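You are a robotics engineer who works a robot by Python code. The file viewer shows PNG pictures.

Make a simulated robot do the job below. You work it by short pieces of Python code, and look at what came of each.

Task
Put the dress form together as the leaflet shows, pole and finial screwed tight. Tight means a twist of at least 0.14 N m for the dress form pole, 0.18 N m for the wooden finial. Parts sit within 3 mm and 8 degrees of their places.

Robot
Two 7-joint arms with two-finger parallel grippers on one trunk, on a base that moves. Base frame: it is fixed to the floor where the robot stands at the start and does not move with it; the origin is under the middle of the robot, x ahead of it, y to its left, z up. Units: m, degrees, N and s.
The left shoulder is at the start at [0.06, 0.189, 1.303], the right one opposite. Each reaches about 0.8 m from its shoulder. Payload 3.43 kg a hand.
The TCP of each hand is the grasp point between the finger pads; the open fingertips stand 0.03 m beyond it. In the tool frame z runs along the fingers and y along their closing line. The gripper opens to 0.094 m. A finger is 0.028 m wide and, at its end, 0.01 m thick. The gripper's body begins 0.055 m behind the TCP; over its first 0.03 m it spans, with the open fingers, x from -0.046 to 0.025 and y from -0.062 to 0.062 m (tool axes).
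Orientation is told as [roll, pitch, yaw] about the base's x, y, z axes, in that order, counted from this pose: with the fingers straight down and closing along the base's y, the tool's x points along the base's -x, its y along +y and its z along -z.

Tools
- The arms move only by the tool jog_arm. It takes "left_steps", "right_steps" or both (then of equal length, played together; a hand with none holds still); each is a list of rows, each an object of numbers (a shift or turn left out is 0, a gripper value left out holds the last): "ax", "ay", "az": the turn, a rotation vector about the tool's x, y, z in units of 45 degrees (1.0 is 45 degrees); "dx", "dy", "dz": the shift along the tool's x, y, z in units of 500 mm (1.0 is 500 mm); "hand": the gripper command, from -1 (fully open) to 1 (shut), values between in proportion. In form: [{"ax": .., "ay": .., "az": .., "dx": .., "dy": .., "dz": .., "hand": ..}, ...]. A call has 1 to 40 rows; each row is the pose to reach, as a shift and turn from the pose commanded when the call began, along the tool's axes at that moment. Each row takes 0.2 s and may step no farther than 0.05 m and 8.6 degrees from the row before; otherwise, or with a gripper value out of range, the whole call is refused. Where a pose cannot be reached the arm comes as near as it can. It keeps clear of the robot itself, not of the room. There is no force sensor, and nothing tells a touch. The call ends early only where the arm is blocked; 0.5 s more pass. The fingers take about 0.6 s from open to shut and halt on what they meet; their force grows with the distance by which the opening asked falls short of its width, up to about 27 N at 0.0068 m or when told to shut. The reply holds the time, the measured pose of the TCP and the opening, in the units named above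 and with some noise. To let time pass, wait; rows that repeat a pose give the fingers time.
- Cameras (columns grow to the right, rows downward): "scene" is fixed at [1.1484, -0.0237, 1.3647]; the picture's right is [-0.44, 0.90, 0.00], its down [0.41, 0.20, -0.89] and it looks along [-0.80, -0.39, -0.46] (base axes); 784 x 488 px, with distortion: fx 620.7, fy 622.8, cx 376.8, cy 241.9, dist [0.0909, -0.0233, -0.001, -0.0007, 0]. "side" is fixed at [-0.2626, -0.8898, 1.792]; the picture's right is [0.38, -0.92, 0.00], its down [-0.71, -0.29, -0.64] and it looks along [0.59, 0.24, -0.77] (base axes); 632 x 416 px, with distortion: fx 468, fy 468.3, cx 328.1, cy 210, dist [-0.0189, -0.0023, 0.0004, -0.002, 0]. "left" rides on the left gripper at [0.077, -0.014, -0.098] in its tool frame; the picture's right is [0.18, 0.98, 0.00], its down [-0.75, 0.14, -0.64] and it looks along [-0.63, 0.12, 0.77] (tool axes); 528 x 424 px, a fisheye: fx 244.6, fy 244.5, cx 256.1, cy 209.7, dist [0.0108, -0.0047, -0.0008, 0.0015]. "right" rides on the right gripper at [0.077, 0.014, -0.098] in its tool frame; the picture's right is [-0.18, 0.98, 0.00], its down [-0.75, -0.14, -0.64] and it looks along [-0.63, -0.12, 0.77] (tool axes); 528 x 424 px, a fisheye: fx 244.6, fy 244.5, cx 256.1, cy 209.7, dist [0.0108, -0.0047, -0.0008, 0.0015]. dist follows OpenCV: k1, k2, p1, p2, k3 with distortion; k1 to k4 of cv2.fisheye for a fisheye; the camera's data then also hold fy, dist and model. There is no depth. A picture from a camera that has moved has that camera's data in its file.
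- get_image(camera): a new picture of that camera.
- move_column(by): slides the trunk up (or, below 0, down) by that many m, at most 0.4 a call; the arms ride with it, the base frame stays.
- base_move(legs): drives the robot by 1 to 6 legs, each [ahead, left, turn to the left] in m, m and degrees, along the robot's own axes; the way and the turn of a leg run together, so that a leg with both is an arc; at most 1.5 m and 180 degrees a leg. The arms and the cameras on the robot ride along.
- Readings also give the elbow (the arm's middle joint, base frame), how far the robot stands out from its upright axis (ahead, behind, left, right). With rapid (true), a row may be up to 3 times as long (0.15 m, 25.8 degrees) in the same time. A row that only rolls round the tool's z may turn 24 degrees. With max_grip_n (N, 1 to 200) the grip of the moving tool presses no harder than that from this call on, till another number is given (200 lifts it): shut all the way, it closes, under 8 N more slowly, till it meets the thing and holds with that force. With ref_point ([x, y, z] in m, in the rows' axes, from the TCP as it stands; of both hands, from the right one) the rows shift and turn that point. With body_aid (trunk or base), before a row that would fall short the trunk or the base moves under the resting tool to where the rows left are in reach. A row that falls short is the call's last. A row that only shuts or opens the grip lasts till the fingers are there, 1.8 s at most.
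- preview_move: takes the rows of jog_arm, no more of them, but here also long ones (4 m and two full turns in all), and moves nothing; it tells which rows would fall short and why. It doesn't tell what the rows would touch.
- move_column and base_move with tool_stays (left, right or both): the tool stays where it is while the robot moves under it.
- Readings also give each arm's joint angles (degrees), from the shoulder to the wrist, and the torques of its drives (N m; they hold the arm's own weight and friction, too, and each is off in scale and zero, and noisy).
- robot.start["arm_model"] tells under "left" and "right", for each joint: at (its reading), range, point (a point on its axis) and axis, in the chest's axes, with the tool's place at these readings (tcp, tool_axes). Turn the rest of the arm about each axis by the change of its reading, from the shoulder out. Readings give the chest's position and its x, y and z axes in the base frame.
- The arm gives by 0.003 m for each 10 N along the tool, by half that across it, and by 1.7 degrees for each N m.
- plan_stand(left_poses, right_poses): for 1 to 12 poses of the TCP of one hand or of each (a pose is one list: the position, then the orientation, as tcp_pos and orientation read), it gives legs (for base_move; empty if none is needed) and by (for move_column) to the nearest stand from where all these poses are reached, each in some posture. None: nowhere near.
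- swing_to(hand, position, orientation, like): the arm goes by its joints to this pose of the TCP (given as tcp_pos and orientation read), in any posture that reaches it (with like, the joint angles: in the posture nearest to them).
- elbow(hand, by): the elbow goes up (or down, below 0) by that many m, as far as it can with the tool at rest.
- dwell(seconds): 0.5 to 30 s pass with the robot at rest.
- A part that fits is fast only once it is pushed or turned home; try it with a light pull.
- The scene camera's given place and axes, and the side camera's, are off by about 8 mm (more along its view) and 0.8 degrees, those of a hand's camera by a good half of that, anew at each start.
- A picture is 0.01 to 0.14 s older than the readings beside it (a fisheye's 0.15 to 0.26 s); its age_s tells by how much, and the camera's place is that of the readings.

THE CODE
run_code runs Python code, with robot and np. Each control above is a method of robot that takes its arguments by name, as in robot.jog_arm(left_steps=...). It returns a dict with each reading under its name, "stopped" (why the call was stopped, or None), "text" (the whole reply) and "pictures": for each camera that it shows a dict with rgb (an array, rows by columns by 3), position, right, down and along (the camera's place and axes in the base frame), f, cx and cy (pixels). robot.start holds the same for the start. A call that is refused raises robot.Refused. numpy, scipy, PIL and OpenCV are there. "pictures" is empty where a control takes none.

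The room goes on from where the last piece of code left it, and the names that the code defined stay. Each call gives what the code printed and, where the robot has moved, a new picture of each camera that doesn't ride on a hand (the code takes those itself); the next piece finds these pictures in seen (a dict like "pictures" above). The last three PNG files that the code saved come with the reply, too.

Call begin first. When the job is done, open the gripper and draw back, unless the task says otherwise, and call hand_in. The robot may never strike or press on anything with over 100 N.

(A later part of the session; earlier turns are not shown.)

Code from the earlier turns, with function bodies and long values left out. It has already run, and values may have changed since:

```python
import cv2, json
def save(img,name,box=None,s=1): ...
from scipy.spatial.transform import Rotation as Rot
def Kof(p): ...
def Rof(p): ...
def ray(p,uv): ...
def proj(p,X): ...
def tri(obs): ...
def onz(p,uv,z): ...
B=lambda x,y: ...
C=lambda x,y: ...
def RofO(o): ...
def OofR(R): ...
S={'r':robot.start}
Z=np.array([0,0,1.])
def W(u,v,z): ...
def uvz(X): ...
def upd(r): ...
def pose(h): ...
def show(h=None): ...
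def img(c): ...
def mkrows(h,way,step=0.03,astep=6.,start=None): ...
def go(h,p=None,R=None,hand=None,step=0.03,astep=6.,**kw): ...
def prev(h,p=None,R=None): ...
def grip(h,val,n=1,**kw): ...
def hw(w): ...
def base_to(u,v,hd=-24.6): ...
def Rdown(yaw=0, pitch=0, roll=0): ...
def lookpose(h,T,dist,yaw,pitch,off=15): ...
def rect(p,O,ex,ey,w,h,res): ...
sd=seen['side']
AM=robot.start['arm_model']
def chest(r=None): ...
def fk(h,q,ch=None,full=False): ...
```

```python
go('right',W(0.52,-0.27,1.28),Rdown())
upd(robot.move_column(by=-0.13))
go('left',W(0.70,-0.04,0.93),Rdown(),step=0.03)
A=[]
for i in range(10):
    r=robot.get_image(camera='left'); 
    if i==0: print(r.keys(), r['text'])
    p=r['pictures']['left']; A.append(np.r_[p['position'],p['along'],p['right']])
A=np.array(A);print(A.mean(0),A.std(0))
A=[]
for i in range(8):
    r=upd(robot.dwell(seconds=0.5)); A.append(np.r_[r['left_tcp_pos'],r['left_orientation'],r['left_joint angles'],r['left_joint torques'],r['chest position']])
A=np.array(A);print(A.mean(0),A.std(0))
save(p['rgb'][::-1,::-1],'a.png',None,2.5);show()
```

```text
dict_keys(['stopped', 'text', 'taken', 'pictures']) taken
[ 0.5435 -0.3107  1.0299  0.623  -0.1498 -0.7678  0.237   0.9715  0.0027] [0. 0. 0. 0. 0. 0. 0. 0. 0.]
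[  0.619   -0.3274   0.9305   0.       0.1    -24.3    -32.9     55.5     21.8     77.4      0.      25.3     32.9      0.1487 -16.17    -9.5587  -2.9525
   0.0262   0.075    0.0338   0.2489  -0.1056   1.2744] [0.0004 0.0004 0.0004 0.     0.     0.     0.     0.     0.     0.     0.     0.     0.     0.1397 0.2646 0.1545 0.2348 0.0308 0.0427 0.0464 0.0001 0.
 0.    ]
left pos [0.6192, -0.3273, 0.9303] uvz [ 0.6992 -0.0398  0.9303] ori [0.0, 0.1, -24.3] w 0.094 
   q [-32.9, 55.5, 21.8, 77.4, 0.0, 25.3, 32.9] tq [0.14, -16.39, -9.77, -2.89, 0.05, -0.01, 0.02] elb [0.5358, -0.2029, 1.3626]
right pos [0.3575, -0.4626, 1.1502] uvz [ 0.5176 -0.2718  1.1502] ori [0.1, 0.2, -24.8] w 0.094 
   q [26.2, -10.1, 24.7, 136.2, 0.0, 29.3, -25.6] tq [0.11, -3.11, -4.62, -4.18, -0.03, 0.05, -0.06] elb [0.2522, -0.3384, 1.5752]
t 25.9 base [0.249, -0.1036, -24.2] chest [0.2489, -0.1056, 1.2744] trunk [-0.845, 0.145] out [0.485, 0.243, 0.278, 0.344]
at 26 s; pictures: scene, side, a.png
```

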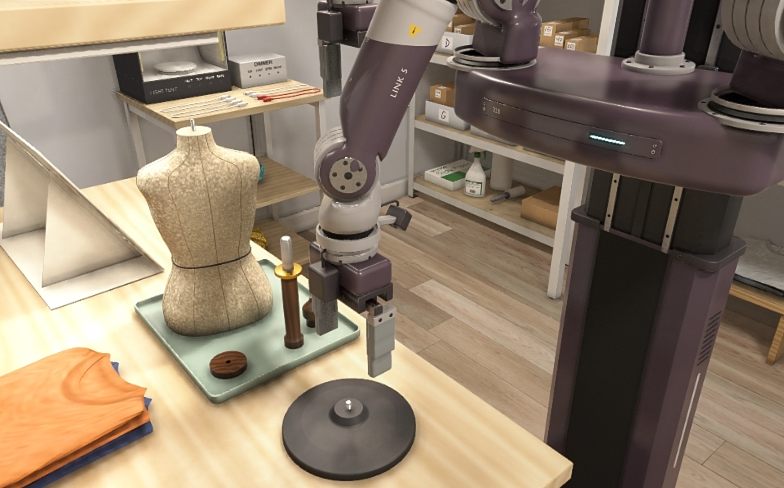

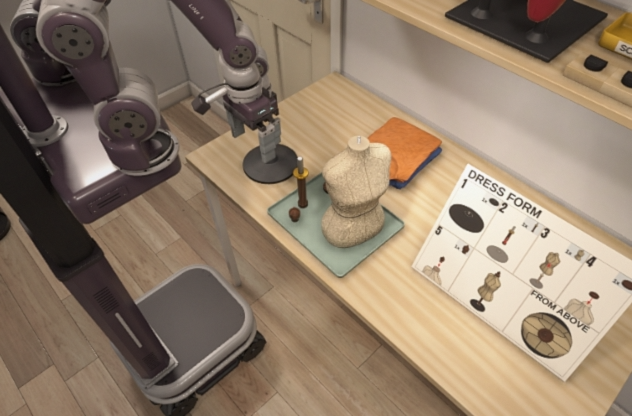

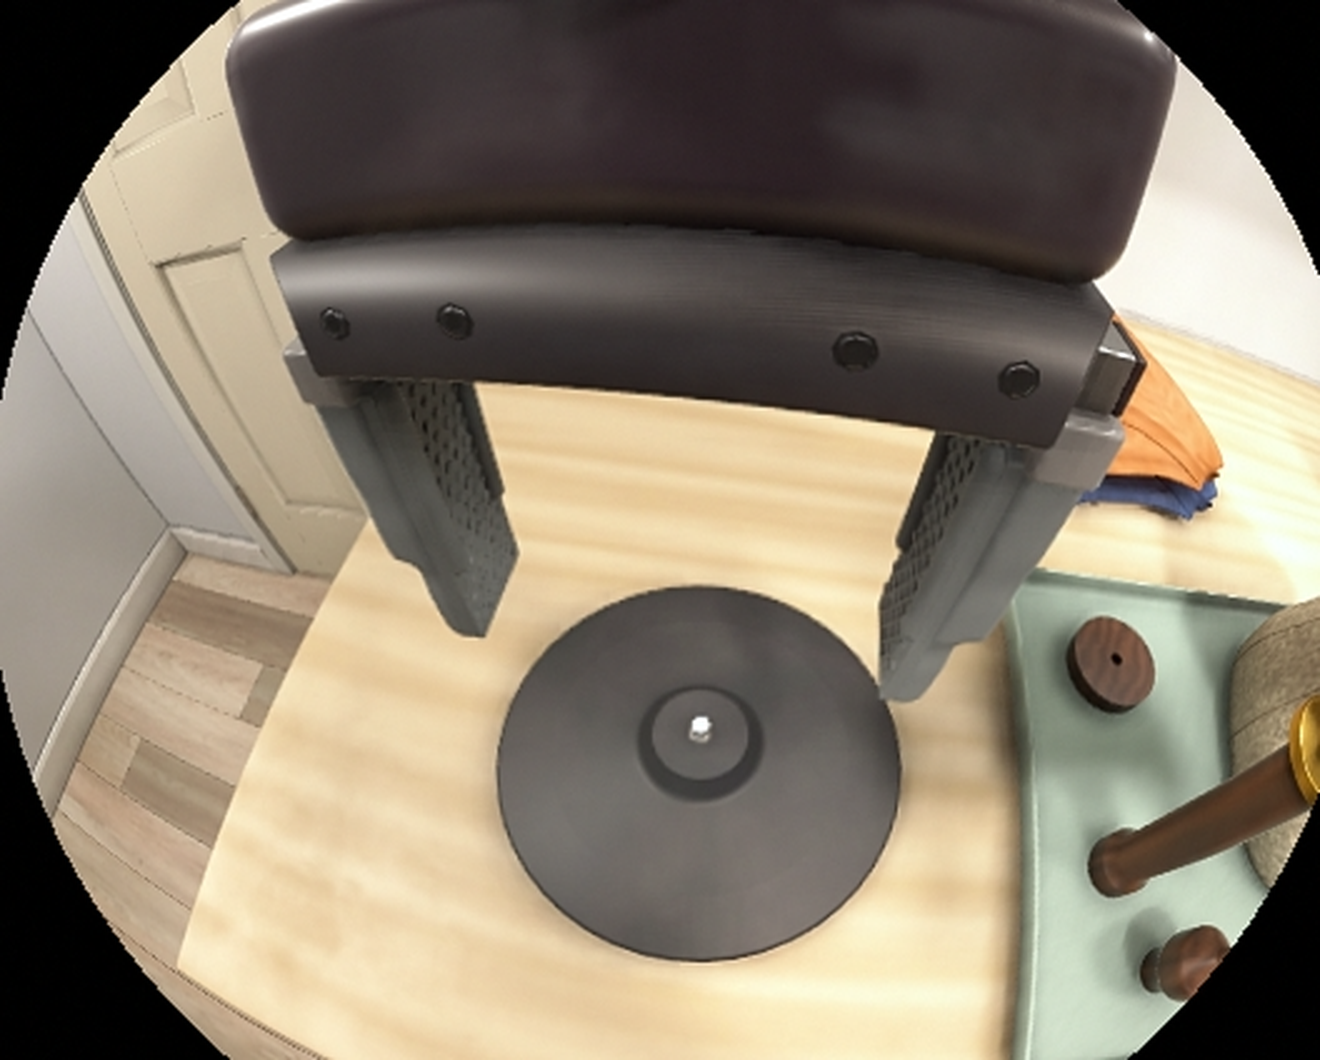

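```python
DS={'left':[],'right':[]}
def snap(h,store=True):
    upd(robot.dwell(seconds=0.5))
    p=img(h); r=S['r']; p=dict(p); p['tcp']=np.array(r[h+'_tcp_pos']); p['Rt']=RofO(r[h+'_orientation']); p['q']=r[h+'_joint angles']; p['h']=h
    if store: DS[h].append(p)
    return p
def sheet(ps,name,cols=3,s=1,flip=True):
    ims=[(p['rgb'][::-1,::-1] if flip else p['rgb']) if isinstance(p,dict) else p for p in ps]
    while len(ims)%cols: ims.append(np.zeros_like(ims[0]))
    save(np.vstack([np.hstack(ims[i:i+cols]) for i in range(0,len(ims),cols)]),name,None,s)
snap('left')
for yaw in (-55,-110,0,55,110):
    go('left',W(0.70,-0.04,0.92),Rdown(yaw),astep=8); snap('left'); print(yaw,S['r']['left_joint angles'])
go('left',W(0.70,-0.04,0.87),Rdown(0),astep=8); snap('left')
go('left',W(0.68,-0.06,1.03),Rdown(0),astep=8); snap('left')
T=W(0.70,-0.04,0.82)
for yaw,pit,d in ((-30,25,0.22),(-60,45,0.22),(-60,60,0.26),(0,-12,0.22)):
    p,R=lookpose('left',T,d,yaw,pit,off=10); print(uvz(p)); go('left',p,R,astep=8); snap('left'); print(S['r']['left_joint angles'])
sheet(DS['left'],'a.png',4,0.9)
```

```text
-55 [-33.0, 56.6, 22.4, 76.2, -0.1, 24.8, -22.4]
-110 [-32.7, 56.9, 22.7, 75.5, 0.3, 24.9, -78.0]
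0 [-33.0, 56.2, 23.5, 74.9, -0.1, 25.3, 32.8]
55 [-33.0, 55.8, 24.2, 75.0, -0.4, 24.9, 88.3]
110 [-32.9, 55.8, 24.6, 74.5, 0.0, 25.0, 142.4]
[ 0.694  -0.0204  0.9439]
[-31.4, 15.5, 86.1, 53.1, -51.1, 0.6, 52.1]
[0.6839 0.0159 0.9313]
[-11.4, 23.2, 87.7, 56.9, -60.4, -37.8, 15.2]
[0.6516 0.0717 0.9266]
[6.3, 34.7, 85.3, 62.1, -65.5, -61.0, -2.4]
[ 0.7626 -0.026   0.928 ]
[-22.5, 68.8, -7.5, 104.9, -109.5, -8.2, 115.0]
at 55 s; pictures: scene, side, a.png
```

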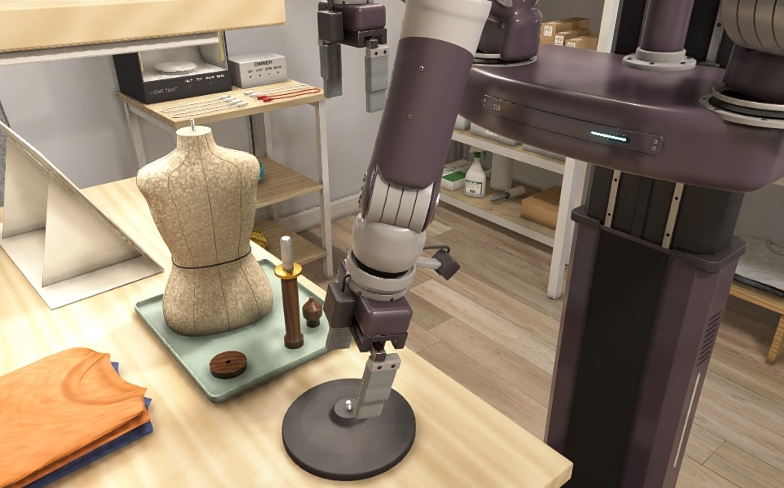

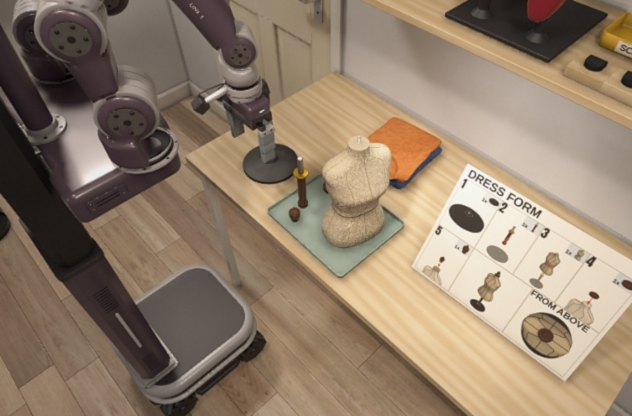

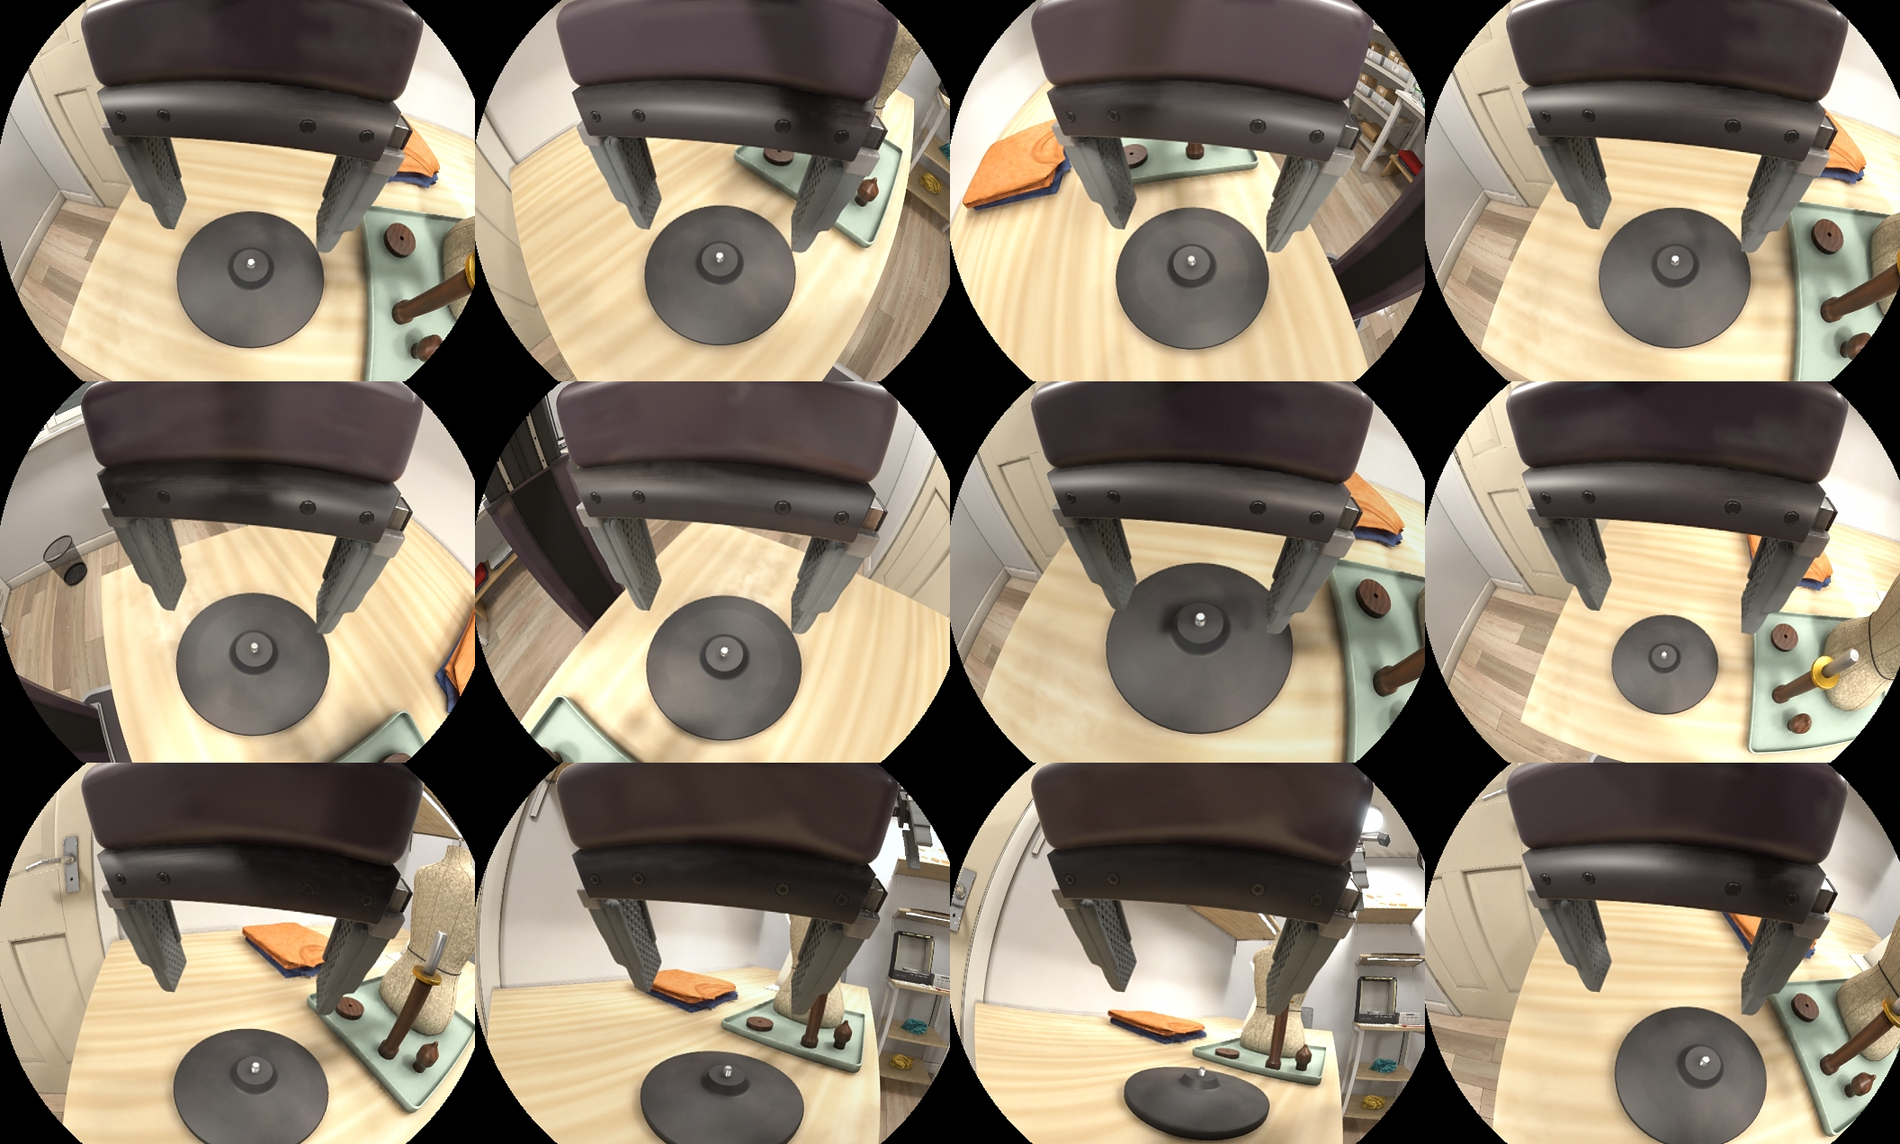

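```python
go('left',W(0.68,0.0,1.0),Rdown(0,10))
go('left',W(0.60,0.27,1.05),Rdown(0,0)); show('left')
go('right',W(0.60,-0.12,1.12),Rdown())
go('right',W(0.70,-0.04,1.0),Rdown()); snap('right')
for yaw in (0,-55,-110,0,55,110):
    go('right',W(0.70,-0.04,0.92),Rdown(yaw),astep=8); snap('right'); print(yaw,S['r']['right_joint angles'])
go('right',W(0.70,-0.04,0.87),Rdown(0),astep=8); snap('right')
p,R=lookpose('right',T,0.22,0,25,off=15); go('right',p,R); snap('right')
go('right',W(0.68,-0.06,1.06),Rdown(0),astep=8); snap('right')
go('right',W(0.661,-0.235,1.06),Rdown(0),astep=8); snap('right')
go('right',W(0.661,-0.235,1.02),Rdown(0),astep=8); snap('right')
sheet(DS['right'],'a.png',4,0.9); show()
```

```text
left pos [0.6545, -0.0299, 1.0414] uvz [0.6075 0.2453 1.0414] ori [-1.0, -1.1, -25.6] w 0.094 
   q [10.3, 41.8, -9.3, 142.2, -164.7, -4.4, 153.1] tq [0.17, -10.79, -6.28, -1.42, 0.04, 0.07, 0.08] elb [0.5948, -0.0108, 1.5126]
0 [-20.3, 49.7, 31.4, 82.0, 0.4, 16.7, 20.2]
-55 [-20.7, 49.4, 32.1, 81.9, -0.8, 16.7, 76.9]
-110 [-20.4, 49.2, 32.3, 81.8, 0.6, 16.6, 130.2]
0 [-20.3, 48.8, 32.2, 82.5, -1.2, 16.3, 21.8]
55 [-20.6, 49.7, 31.7, 81.8, -0.6, 16.8, -33.5]
110 [-20.2, 49.4, 31.8, 81.6, 0.2, 17.2, -89.8]
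left pos [0.6554, -0.0299, 1.0409] uvz [0.6084 0.2456 1.0409] ori [-0.9, -1.0, -25.6] w 0.094 
   q [10.3, 42.2, -8.9, 142.2, -163.0, -3.6, 151.4] tq [0.52, -11.86, -5.76, -1.59, 0.04, 0.04, -0.02] elb [0.598, -0.0123, 1.5152]
right pos [0.5015, -0.4879, 1.0174] uvz [ 0.6591 -0.2349  1.0174] ori [0.2, 0.3, -24.3] w 0.094 
   q [9.9, 50.3, -10.4, 129.9, 0.6, 10.3, -10.6] tq [0.09, -9.81, -4.98, -2.22, -0.04, 0.05, -0.06] elb [0.4318, -0.4439, 1.4865]
t 88.3 base [0.249, -0.1036, -24.2] chest [0.2485, -0.1058, 1.2838] trunk [-0.855, 0.135] out [0.436, 0.243, 0.299, 0.308]
at 88 s; pictures: scene, side, a.png
```

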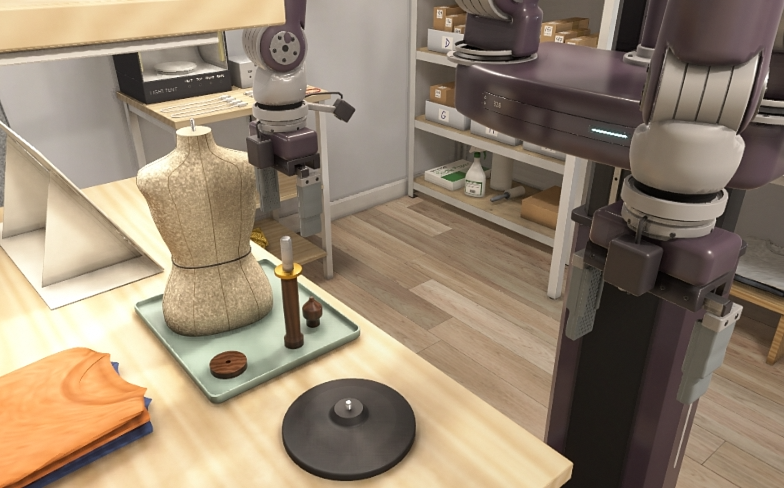

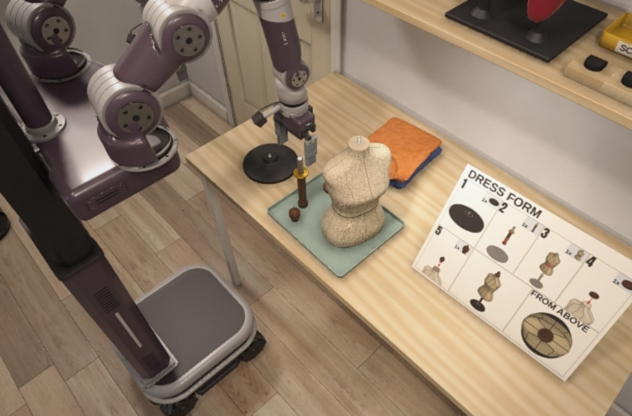

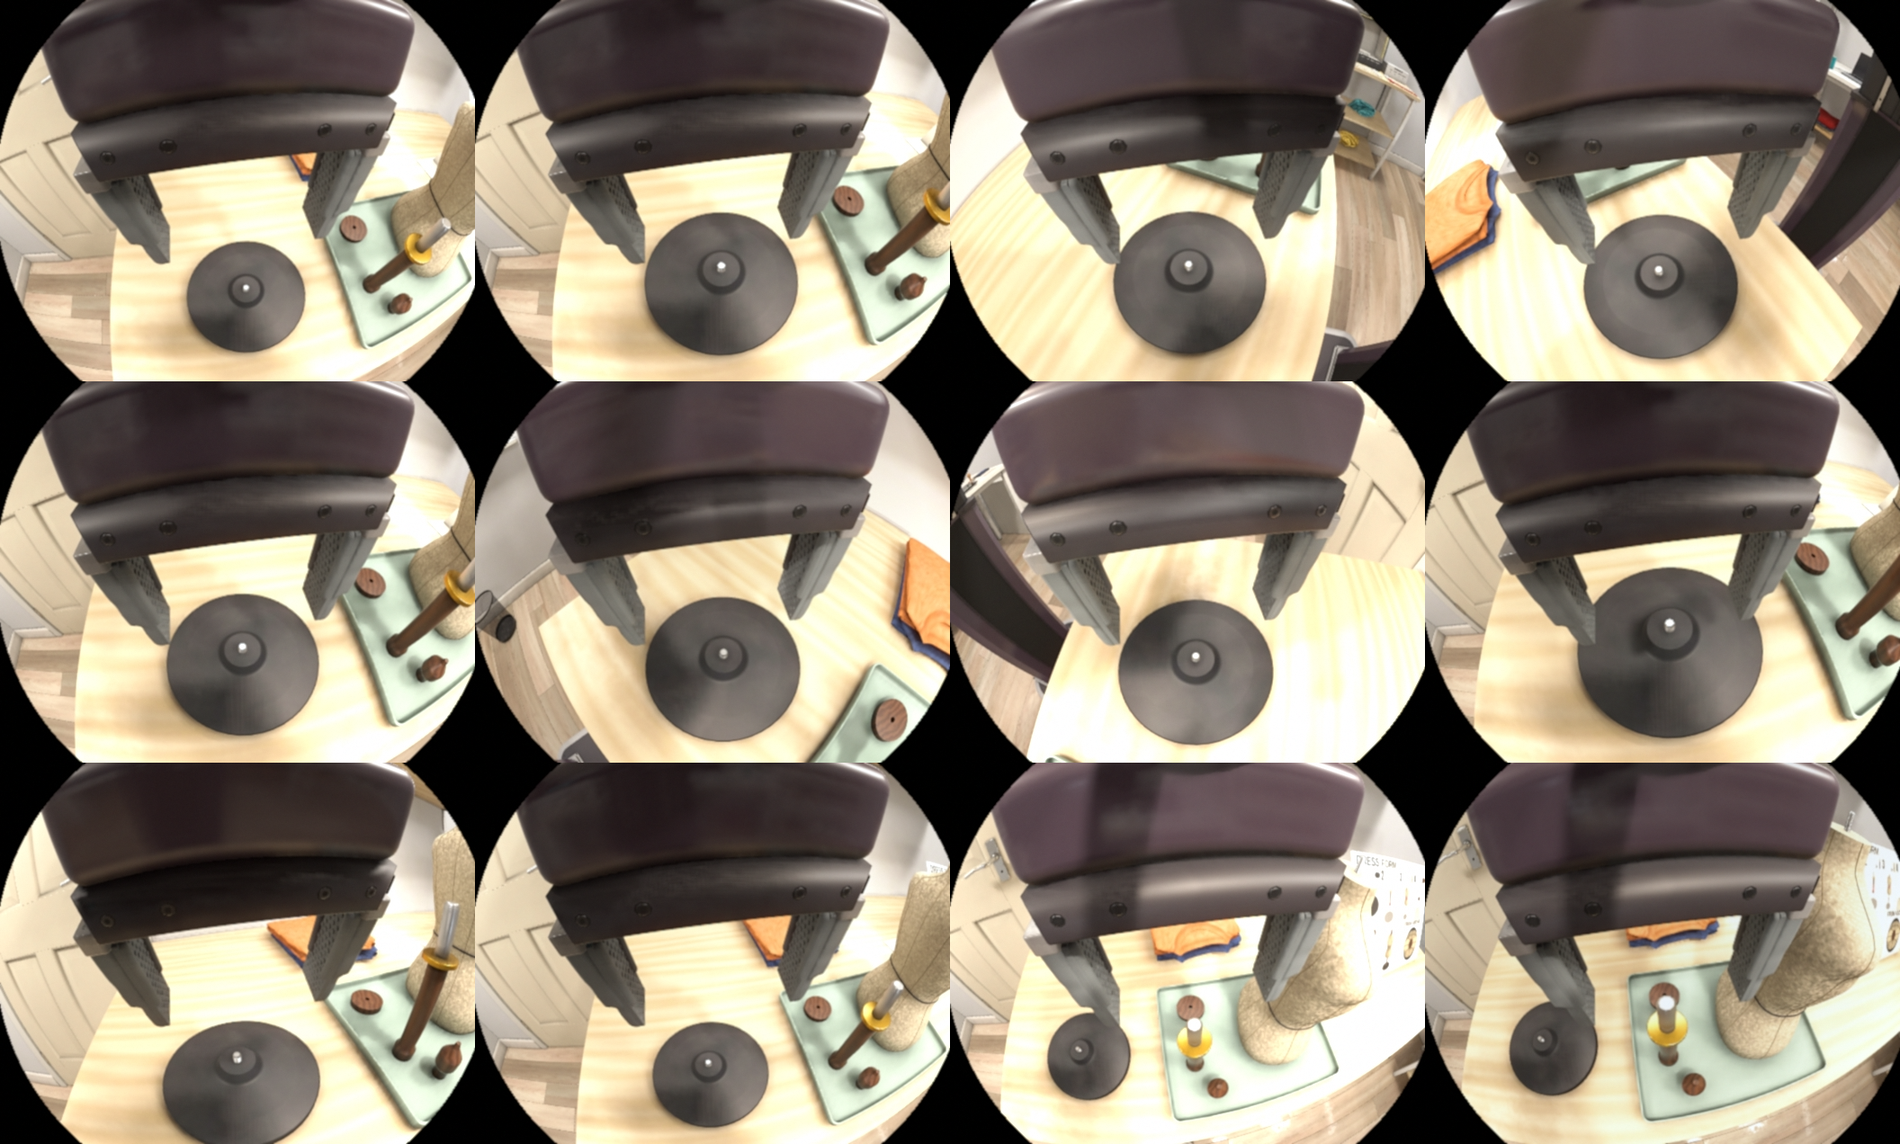

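```python
from scipy.optimize import least_squares
from scipy.ndimage import map_coordinates, gaussian_filter
MG={}
for h in DS:
    Rm=Rot.from_matrix([p['Rt'].T@Rof(p) for p in DS[h]]); tm=np.array([p['Rt'].T@(p['position']-p['tcp']) for p in DS[h]])
    MG[h]=(Rm.mean().as_matrix(),tm.mean(0)); print(h,MG[h][0].T,tm.mean(0),tm.std(0),np.degrees((Rm.mean().inv()*Rm).as_rotvec()).std(0))
def toolpose(p,h=None):
    h=h or p['h']; Rm,tm=MG[h]; Rt=Rof(p.get('raw',p))@Rm.T; return p.get('raw',p)['position']-Rt@tm,Rt
CAL={'left':np.zeros(6),'right':np.zeros(6),'scene':np.zeros(6),'side':np.zeros(6)}
def cal(p,x=None):
    raw=p.get('raw',p); x=CAL[p['h']] if x is None else x; R=Rof(raw); R2=R@Rot.from_rotvec(x[3:]).as_matrix()
    q=dict(p); q['raw']=raw; q['position']=raw['position']+R@x[:3]; q['right'],q['down'],q['along']=R2.T; return q
def lin(p):
    if '_lin' not in p: p['_lin']=(p['rgb']/255.)
    return p['_lin']
def cyl_sil(p,c,r,z0,z1,n=72):
    a=np.linspace(0,2*np.pi,n,endpoint=False); N=np.c_[np.cos(a),np.sin(a),0*a]; out=[]
    for z,sg in ((z1,1),(z0,-1)):
        X=np.r_[c[:2],z]+r*N; v=p['position']-X; side=(v*N).sum(1)>0; cap=v[:,2]*sg>0; m=side!=cap
        Tn=np.cross(Z,N); uv=proj(p,X); t=proj(p,X+1e-4*Tn)-uv; t/=np.linalg.norm(t,axis=1)[:,None]; nr=np.c_[t[:,1],-t[:,0]]
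        cc=proj(p,np.r_[c[:2],(z0+z1)/2]); nr*=np.sign(((uv-cc)*nr).sum(1))[:,None]
        out.append(np.c_[uv,nr][m])
    return np.vstack(out)
def find_edges(p,sil,w=6,ch=(1,1,1),sign=1,minc=0.15,ok=None):
    g=lin(p)@np.array(ch,float)/np.abs(ch).sum(); s=np.arange(-w-3,w+3.01,0.25); E=[]
    for u,v,nu,nv in sil:
        if not(8<u<g.shape[1]-8 and 8<v<g.shape[0]-8): continue
        pr=map_coordinates(g,[v+s*nv,u+s*nu],order=1,mode='nearest')*sign; d=np.gradient(gaussian_filter(pr,2)); d[:12]=0;d[-12:]=0
        i=np.argmax(d)
        if i<=12 or i>=len(s)-13: continue
        lo,hi=pr[i-10],pr[i+10]
        if hi-lo<minc or (ok and not ok(lo*sign,hi*sign)): continue
        ww=np.clip(d[i-5:i+6]-0.5*d[i],0,None); sm=(s[i-5:i+6]*ww).sum()/ww.sum()
        E.append((u+sm*nu,v+sm*nv))
    return np.array(E).reshape(-1,2)
def cyl_res(p,E,c,r,z0,z1):
    d=ray(p,E).reshape(-1,3); o=p['position']; o2=o[:2]-c[:2]
    t=-(d[:,:2]@o2)/(d[:,:2]**2).sum(1); ta=(z0-o[2])/d[:,2]; tb=(z1-o[2])/d[:,2]
    t=np.clip(t,np.minimum(ta,tb),np.maximum(ta,tb)); X=o2+d[:,:2]*t[:,None]; rr=np.linalg.norm(X,axis=1)
    n=np.c_[X/rr[:,None],0*rr]; k=np.sqrt(np.clip(1-(n*d).sum(1)**2/np.maximum(1e-9,(n*d).sum(1)**2+d[:,2]**2),0,1))
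    return (rr-r)*k/np.abs(t)*p['f']
bp=np.array([0.619,-0.328,0.080,0.785,0.793])
for it,w in enumerate((9,5,3)):
    obs=[]
    for h in DS:
        for p in DS[h]:
            q=cal(p); E=find_edges(q,cyl_sil(q,bp[:2],*bp[2:]),w=w,minc=0.3,ok=lambda a,b:a<0.5 and b>0.62)
            if len(E)>5: obs.append((p,E))
    def f(x):
        cs={'left':x[5:11],'right':x[11:17]}
        return np.concatenate([cyl_res(cal(p,cs[p['h']]),E,x[:2],*x[2:5]) for p,E in obs]+[x[5:8]/0.004,x[8:11]/0.008,x[11:14]/0.004,x[14:17]/0.008])
    s=least_squares(f,np.r_[bp,CAL['left'],CAL['right']],loss='soft_l1',f_scale=0.5,x_scale=1e-3)
    bp=s.x[:5];CAL['left']=s.x[5:11];CAL['right']=s.x[11:17]; print(bp,CAL['left'],CAL['right'],np.median(np.abs(s.fun)),len(s.fun))
print(np.sqrt(np.diag(np.linalg.inv(s.jac.T@s.jac)))*0.3*1000)
for p,E in obs: r_=cyl_res(cal(p),E,bp[:2],*bp[2:]); print(p['h'],len(E),np.round([r_.mean(),r_.std()],2),end='; ')
```

```text
left [[ 0.1836  0.983   0.0004]
 [-0.7536  0.141  -0.6421]
 [-0.6312  0.1176  0.7666]] [ 0.0767 -0.014  -0.0985] [0.0007 0.001  0.0008] [0.065  0.103  0.0564]
right [[-0.1843  0.9829  0.0001]
 [-0.7538 -0.1413 -0.6418]
 [-0.6308 -0.1183  0.7669]] [ 0.0783  0.0146 -0.0978] [0.0012 0.0012 0.001 ] [0.067  0.0694 0.0568]
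[ 0.622  -0.3326  0.0857  0.7818  0.7881] [ 0.0013  0.0007 -0.0016  0.002   0.0022  0.0104] [-0.0024  0.0045  0.0002 -0.0164  0.0072 -0.0055] 0.3830784564077696 1173
[ 0.622  -0.3326  0.0856  0.7815  0.7881] [ 0.0017  0.0003 -0.0013  0.0014  0.0027  0.0081] [-0.0021  0.0058  0.0008 -0.0117  0.0057 -0.0044] 0.42453901976320146 1287
[ 0.622  -0.3326  0.0856  0.7814  0.7881] [ 0.0017  0.0004 -0.0012  0.0018  0.0029  0.0079] [-0.0021  0.0058  0.0008 -0.0116  0.0057 -0.0042] 0.4279664746331949 1286
[0.0374 0.0384 0.0866 0.4135 0.1478 0.2623 0.2055 0.203  0.7757 0.9121 0.7334 0.1681 0.2585 0.2219 0.9502 0.6762 0.6167]
left 55 [-0.11  0.72]; left 55 [-0.    0.45]; left 57 [-0.52  1.73]; left 57 [0.17 0.52]; left 59 [-0.1   0.59]; left 60 [0.32 0.87]; left 43 [0.09 0.74]; left 57 [-0.19  0.34]; left 45 [0.  0.2]; left 43 [0.22 0.41]; left 46 [-0.13  0.33]; left 45 [0.26 0.34]; right 54 [-0.03  0.41]; right 56 [-0.29  0.57]; right 55 [-0.13  0.2 ]; right 52 [0.2 1.3]; right 52 [-0.33  0.09]; right 60 [-0.05  0.92]; right 58 [0.35 0.96]; right 46 [1.01 0.91]; right 53 [0.21 0.9 ]; right 55 [-0.18  0.33]; right 64 [-0.03  0.4 ]; right 47 [0.03 0.38];
at 88 s; pictures: none, as the robot has not moved
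```

```python
def alt(p,mode):
    q=dict(p); Rm,tm=MG[p['h']]
    if mode=='cam': return q
    if mode=='tcp': t,R=p['tcp'],p['Rt']
    if mode=='mix': t,R=p['tcp'],toolpose(p)[1]
    if mode=='avg': t,R=(p['tcp']+toolpose(p)[0])/2,toolpose(p)[1]
    q['position']=t+R@tm; q['right'],q['down'],q['along']=(R@Rm).T; return q
for mode in ('cam','tcp','mix','avg'):
    ob=[(alt(p,mode),E) for p,E in obs]
    def f(x):
        cs={'left':x[5:11],'right':x[11:17]}
        return np.concatenate([cyl_res(cal(p,cs[p['h']]),E,x[:2],*x[2:5]) for p,E in ob]+[x[5:8]/0.004,x[8:11]/0.008,x[11:14]/0.004,x[14:17]/0.008])
    s=least_squares(f,np.r_[bp,CAL['left'],CAL['right']],loss='soft_l1',f_scale=0.5,x_scale=1e-3)
    print(mode,s.x,np.median(np.abs(s.fun)))
for p,E in obs:
    q=cal(p); s=least_squares(lambda x:cyl_res(q,E,bp[:2]+x,*bp[2:]),np.zeros(2),loss='soft_l1',f_scale=0.3,x_scale=1e-3)
    print(p['h'],'shift mm',np.round(s.x*1000,2),'res',np.round(s.fun.std(),2),'tcp-cam',np.round((p['tcp']-toolpose(p)[0])*1000,1),p['q'])
```

```text
cam [ 0.622  -0.3326  0.0856  0.7814  0.7881  0.0017  0.0004 -0.0012  0.0018  0.0029  0.0079 -0.0021  0.0058  0.0008 -0.0116  0.0057 -0.0042] 0.4279662666897812
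tcp [ 0.6226 -0.3334  0.0841  0.78    0.7899  0.0009 -0.0002  0.0019  0.0001  0.0024  0.0115 -0.0025  0.009   0.0056  0.0012  0.0051  0.0005] 0.31454309468168734
mix [ 0.6225 -0.3333  0.0841  0.7796  0.7897  0.0012 -0.0004  0.0018 -0.0002  0.0003  0.0131 -0.0026  0.0088  0.0054  0.0004  0.0057 -0.0005] 0.3099926623192682
avg [ 0.6221 -0.3329  0.0848  0.7803  0.7889  0.0011 -0.      0.0004  0.001   0.0024  0.0106 -0.0026  0.0071  0.0033 -0.0057  0.0064 -0.0022] 0.30925873381186586
left shift mm [-0.92 -0.58] res 0.12 tcp-cam [0.9 0.6 0.7] [-32.9, 55.5, 21.8, 77.4, 0.0, 25.3, 32.9]
left shift mm [ 0.58 -0.35] res 0.12 tcp-cam [0.5 0.5 0.4] [-33.0, 56.6, 22.4, 76.2, -0.1, 24.8, -22.4]
left shift mm [2.7  0.19] res 0.3 tcp-cam [-0.7  0.2  1.8] [-32.7, 56.9, 22.7, 75.5, 0.3, 24.9, -78.0]
left shift mm [ 0.64 -0.42] res 0.13 tcp-cam [ 0.7 -0.4 -1.3] [-33.0, 56.2, 23.5, 74.9, -0.1, 25.3, 32.8]
left shift mm [ 0.73 -0.5 ] res 0.11 tcp-cam [-0.4 -0.6  0.4] [-33.0, 55.8, 24.2, 75.0, -0.4, 24.9, 88.3]
left shift mm [1.35 0.6 ] res 0.16 tcp-cam [-2.4 -1.2 -0.5] [-32.9, 55.8, 24.6, 74.5, 0.0, 25.0, 142.4]
left shift mm [-0.68  0.78] res 0.14 tcp-cam [ 0.9 -1.2  1. ] [-32.8, 64.8, 24.5, 67.2, 0.1, 23.3, 32.4]
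left shift mm [-0.48  0.64] res 0.12 tcp-cam [ 0.2 -0.2 -0.5] [-36.4, 38.7, 23.7, 84.2, 0.1, 33.3, 36.1]
left shift mm [-0.05 -0.29] res 0.14 tcp-cam [ 0.2 -0.3 -0.5] [-31.4, 15.5, 86.1, 53.1, -51.1, 0.6, 52.1]
left shift mm [ 0.52 -0.8 ] res 0.18 tcp-cam [ 0.8  0.1 -1. ] [-11.4, 23.2, 87.7, 56.9, -60.4, -37.8, 15.2]
left shift mm [0.46 0.02] res 0.23 tcp-cam [-1.  -0.9  0.3] [6.3, 34.7, 85.3, 62.1, -65.5, -61.0, -2.4]
left shift mm [ 0.53 -0.3 ] res 0.2 tcp-cam [-1.7 -0.7 -0.2] [-22.5, 68.8, -7.5, 104.9, -109.5, -8.2, 115.0]
right shift mm [-0.77 -0.16] res 0.09 tcp-cam [ 1.  -0.4 -0.3] [-20.4, 36.8, 29.3, 90.5, 0.3, 23.2, 20.4]
right shift mm [0.15 1.05] res 0.11 tcp-cam [ 0.8 -1.9  1.4] [-20.3, 49.7, 31.4, 82.0, 0.4, 16.7, 20.2]
right shift mm [0.23 0.06] res 0.13 tcp-cam [1.8 0.2 1.6] [-20.7, 49.4, 32.1, 81.9, -0.8, 16.7, 76.9]
right shift mm [-1.88 -0.55] res 0.14 tcp-cam [ 3.6  0.5 -0.6] [-20.4, 49.2, 32.3, 81.8, 0.6, 16.6, 130.2]
right shift mm [-0.08  0.27] res 0.17 tcp-cam [-0.9 -0.8  1.3] [-20.3, 48.8, 32.2, 82.5, -1.2, 16.3, 21.8]
right shift mm [0.1  1.43] res 0.15 tcp-cam [-0.9 -0.8 -0.3] [-20.6, 49.7, 31.7, 81.8, -0.6, 16.8, -33.5]
right shift mm [-1.16  0.39] res 0.22 tcp-cam [ 2.  -1.1 -1.8] [-20.2, 49.4, 31.8, 81.6, 0.2, 17.2, -89.8]
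right shift mm [-1.1  -1.31] res 0.45 tcp-cam [ 0.6 -0.1 -0.2] [-20.1, 58.3, 31.7, 76.1, 1.5, 13.8, 18.8]
right shift mm [-1.21 -0.62] res 0.16 tcp-cam [ 0.4 -0.3 -1.1] [-26.5, 8.9, 96.0, 57.7, -115.1, 12.4, 140.2]
right shift mm [-0.66 -0.14] res 0.09 tcp-cam [ 0.5 -0.8  0.3] [-21.0, 49.5, -6.5, 127.1, -73.9, 3.7, 94.7]
right shift mm [ 0.65 -0.51] res 0.24 tcp-cam [ 0.3  0.5 -0.2] [9.6, 44.4, -13.3, 132.2, 0.5, 16.7, -9.6]
right shift mm [-0.29  0.82] res 0.34 tcp-cam [ 1.4 -0.1  0.3] [9.9, 50.3, -10.4, 129.9, 0.6, 10.3, -10.6]
at 88 s; pictures: none, as the robot has not moved
```

```python
def view(p,T,half,res=400,up=None):
    # virtual pinhole view centred on T, half = half-width in m at T
    d=T-p['position']; D=np.linalg.norm(d); d=d/D
    ex=np.cross(d,Z if up is None else up); ex/=np.linalg.norm(ex); ey=np.cross(d,ex)
    s=(np.arange(res)-(res-1)/2)*2*half/res; X,Y=np.meshgrid(s,s)
    uv=proj(p,T+X.reshape(-1,1)*ex+Y.reshape(-1,1)*ey).reshape(res,res,2).astype(np.float32)
    im=cv2.remap(p['rgb'],uv[...,0],uv[...,1],cv2.INTER_CUBIC)
    def topx(X):
        X=np.array(X).reshape(-1,3)-p['position']; k=D/(X@d); return np.c_[(X@ex)*k,(X@ey)*k]*res/(2*half)+(res-1)/2
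    def touv(x,y): return proj(p,T+ex*(x-(res-1)/2)*2*half/res+ey*(y-(res-1)/2)*2*half/res)
    return im,topx,touv
def circ(c,r,z=None,n=60):
    a=np.linspace(0,2*np.pi,n); return np.c_[c[0]+r*np.cos(a),c[1]+r*np.sin(a),np.full(n,c[2] if z is None else z)]
def draw(im,topx,X,col=(255,0,0),dots=True):
    for x,y in topx(X):
        if abs(x)<5000 and abs(y)<5000: cv2.circle(im,(int(round(x*16)),int(round(y*16))),12,col,-1,cv2.LINE_AA,4)
CAL['left']=np.array([0.0011,0,0.0004,0.001,0.0024,0.0106]);CAL['right']=np.array([-0.0026,0.0071,0.0033,-0.0057,0.0064,-0.0022])
def best(p): return cal(alt(p,'avg'))
PT=W(0.663,-0.237,0.945)
ims=[view(best(p),PT,0.04)[0] for p in (DS['right'][11],DS['right'][10],DS['right'][8],DS['left'][7],DS['left'][8])]
ims+=[view(best(DS['left'][i]),np.array([0.622,-0.333,0.815]),0.03)[0] for i in (6,9)]
ims+=[view(best(DS['left'][8]),W(0.61,-0.26,0.81),0.04)[0]]
sheet(ims,'a.png',4)
```

```text
at 88 s; pictures: a.png
```

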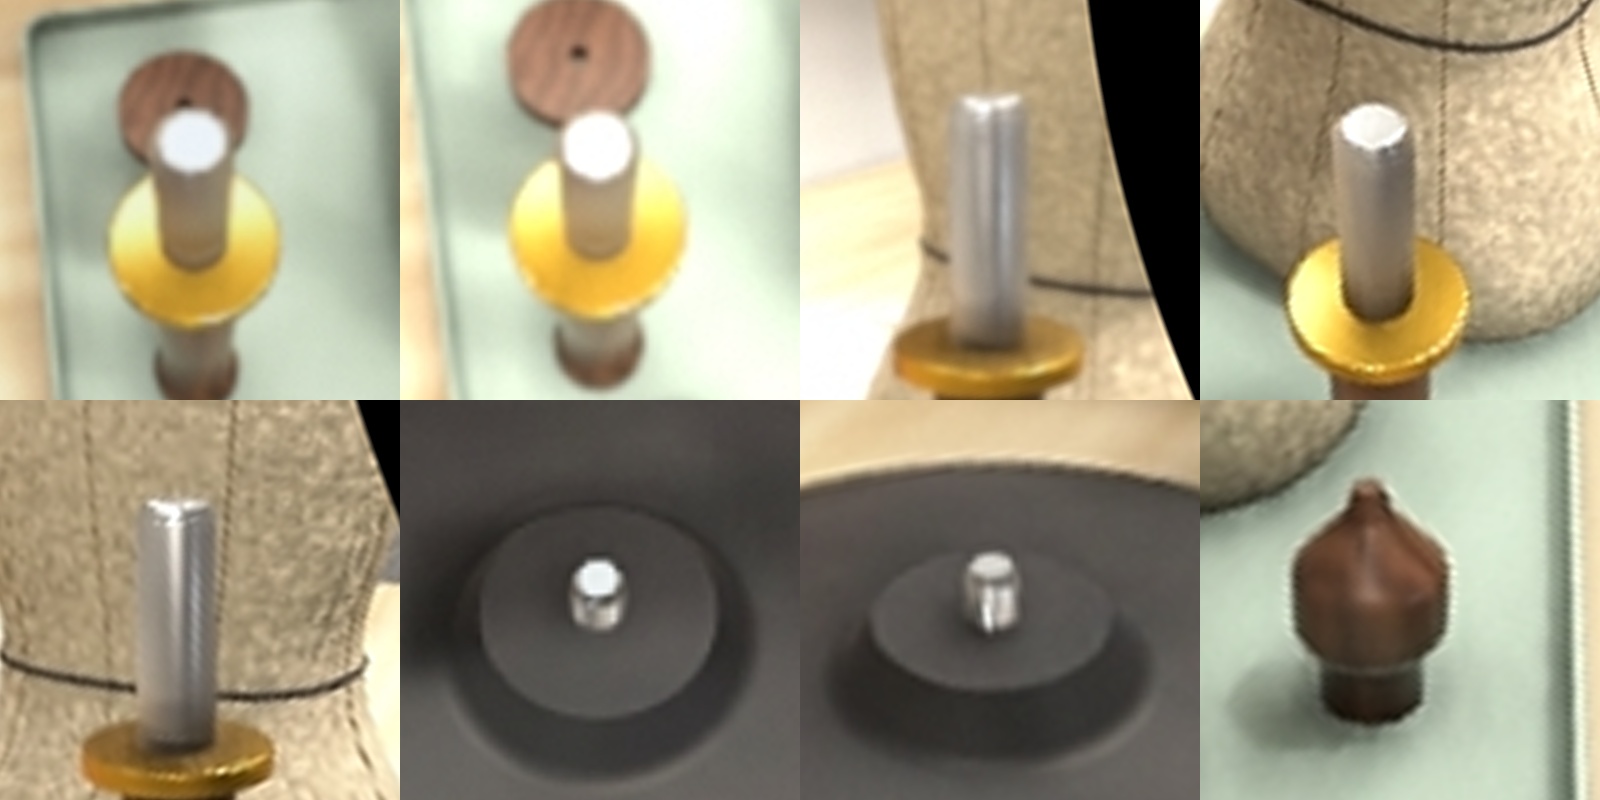

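```python
def pk(p,T,half,x,y,res=400): return (p,view(p,T,half,res)[2](x,y))
R_=[best(p) for p in DS['right']];L_=[best(p) for p in DS['left']]
print('pin top',tri([pk(R_[11],PT,.04,191,141),pk(R_[10],PT,.04,198,146),pk(R_[8],PT,.04,190,98),pk(L_[7],PT,.04,174,125),pk(L_[8],PT,.04,177,104)]))
print('collar top',tri([pk(R_[11],PT,.04,195,240),pk(R_[10],PT,.04,198,229),pk(R_[8],PT,.04,189,342),pk(L_[7],PT,.04,179,299),pk(L_[8],PT,.04,178,345)]))
ST=np.array([0.622,-0.333,0.815])
print('stud top',tri([pk(L_[6],ST,.03,199,178),pk(L_[9],ST,.03,192,165)]))
print('boss top',tri([pk(L_[6],ST,.03,199,211),pk(L_[9],ST,.03,192,219)]))
CT=W(0.757,-0.235,0.795);FT=W(0.61,-0.26,0.81)
ims=[view(p,CT,0.04)[0] for p in (R_[11],R_[10],R_[8],R_[5],L_[0],L_[7],L_[9],L_[10])]
ims+=[view(p,FT,0.04)[0] for p in (R_[11],R_[10],R_[8],R_[4],L_[7],L_[8],L_[9],L_[10])]
sheet(ims,'a.png',4)
```

```text
pin top (array([ 0.5077, -0.4927,  0.9645]), [[-0.9, 0.8], [0.8, -0.0], [1.9, -0.4], [-0.7, -1.1], [-0.8, 0.1]])
collar top (array([ 0.5077, -0.4928,  0.9141]), [[-0.2, 0.2], [0.6, -0.1], [1.5, -0.0], [-1.1, -0.3], [-0.5, -0.5]])
stud top (array([ 0.6228, -0.3332,  0.8208]), [[-0.0, 0.5], [-0.3, -0.3]])
boss top (array([ 0.6227, -0.3331,  0.8109]), [[-0.0, 0.7], [-0.4, -0.4]])
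at 88 s; pictures: a.png
```

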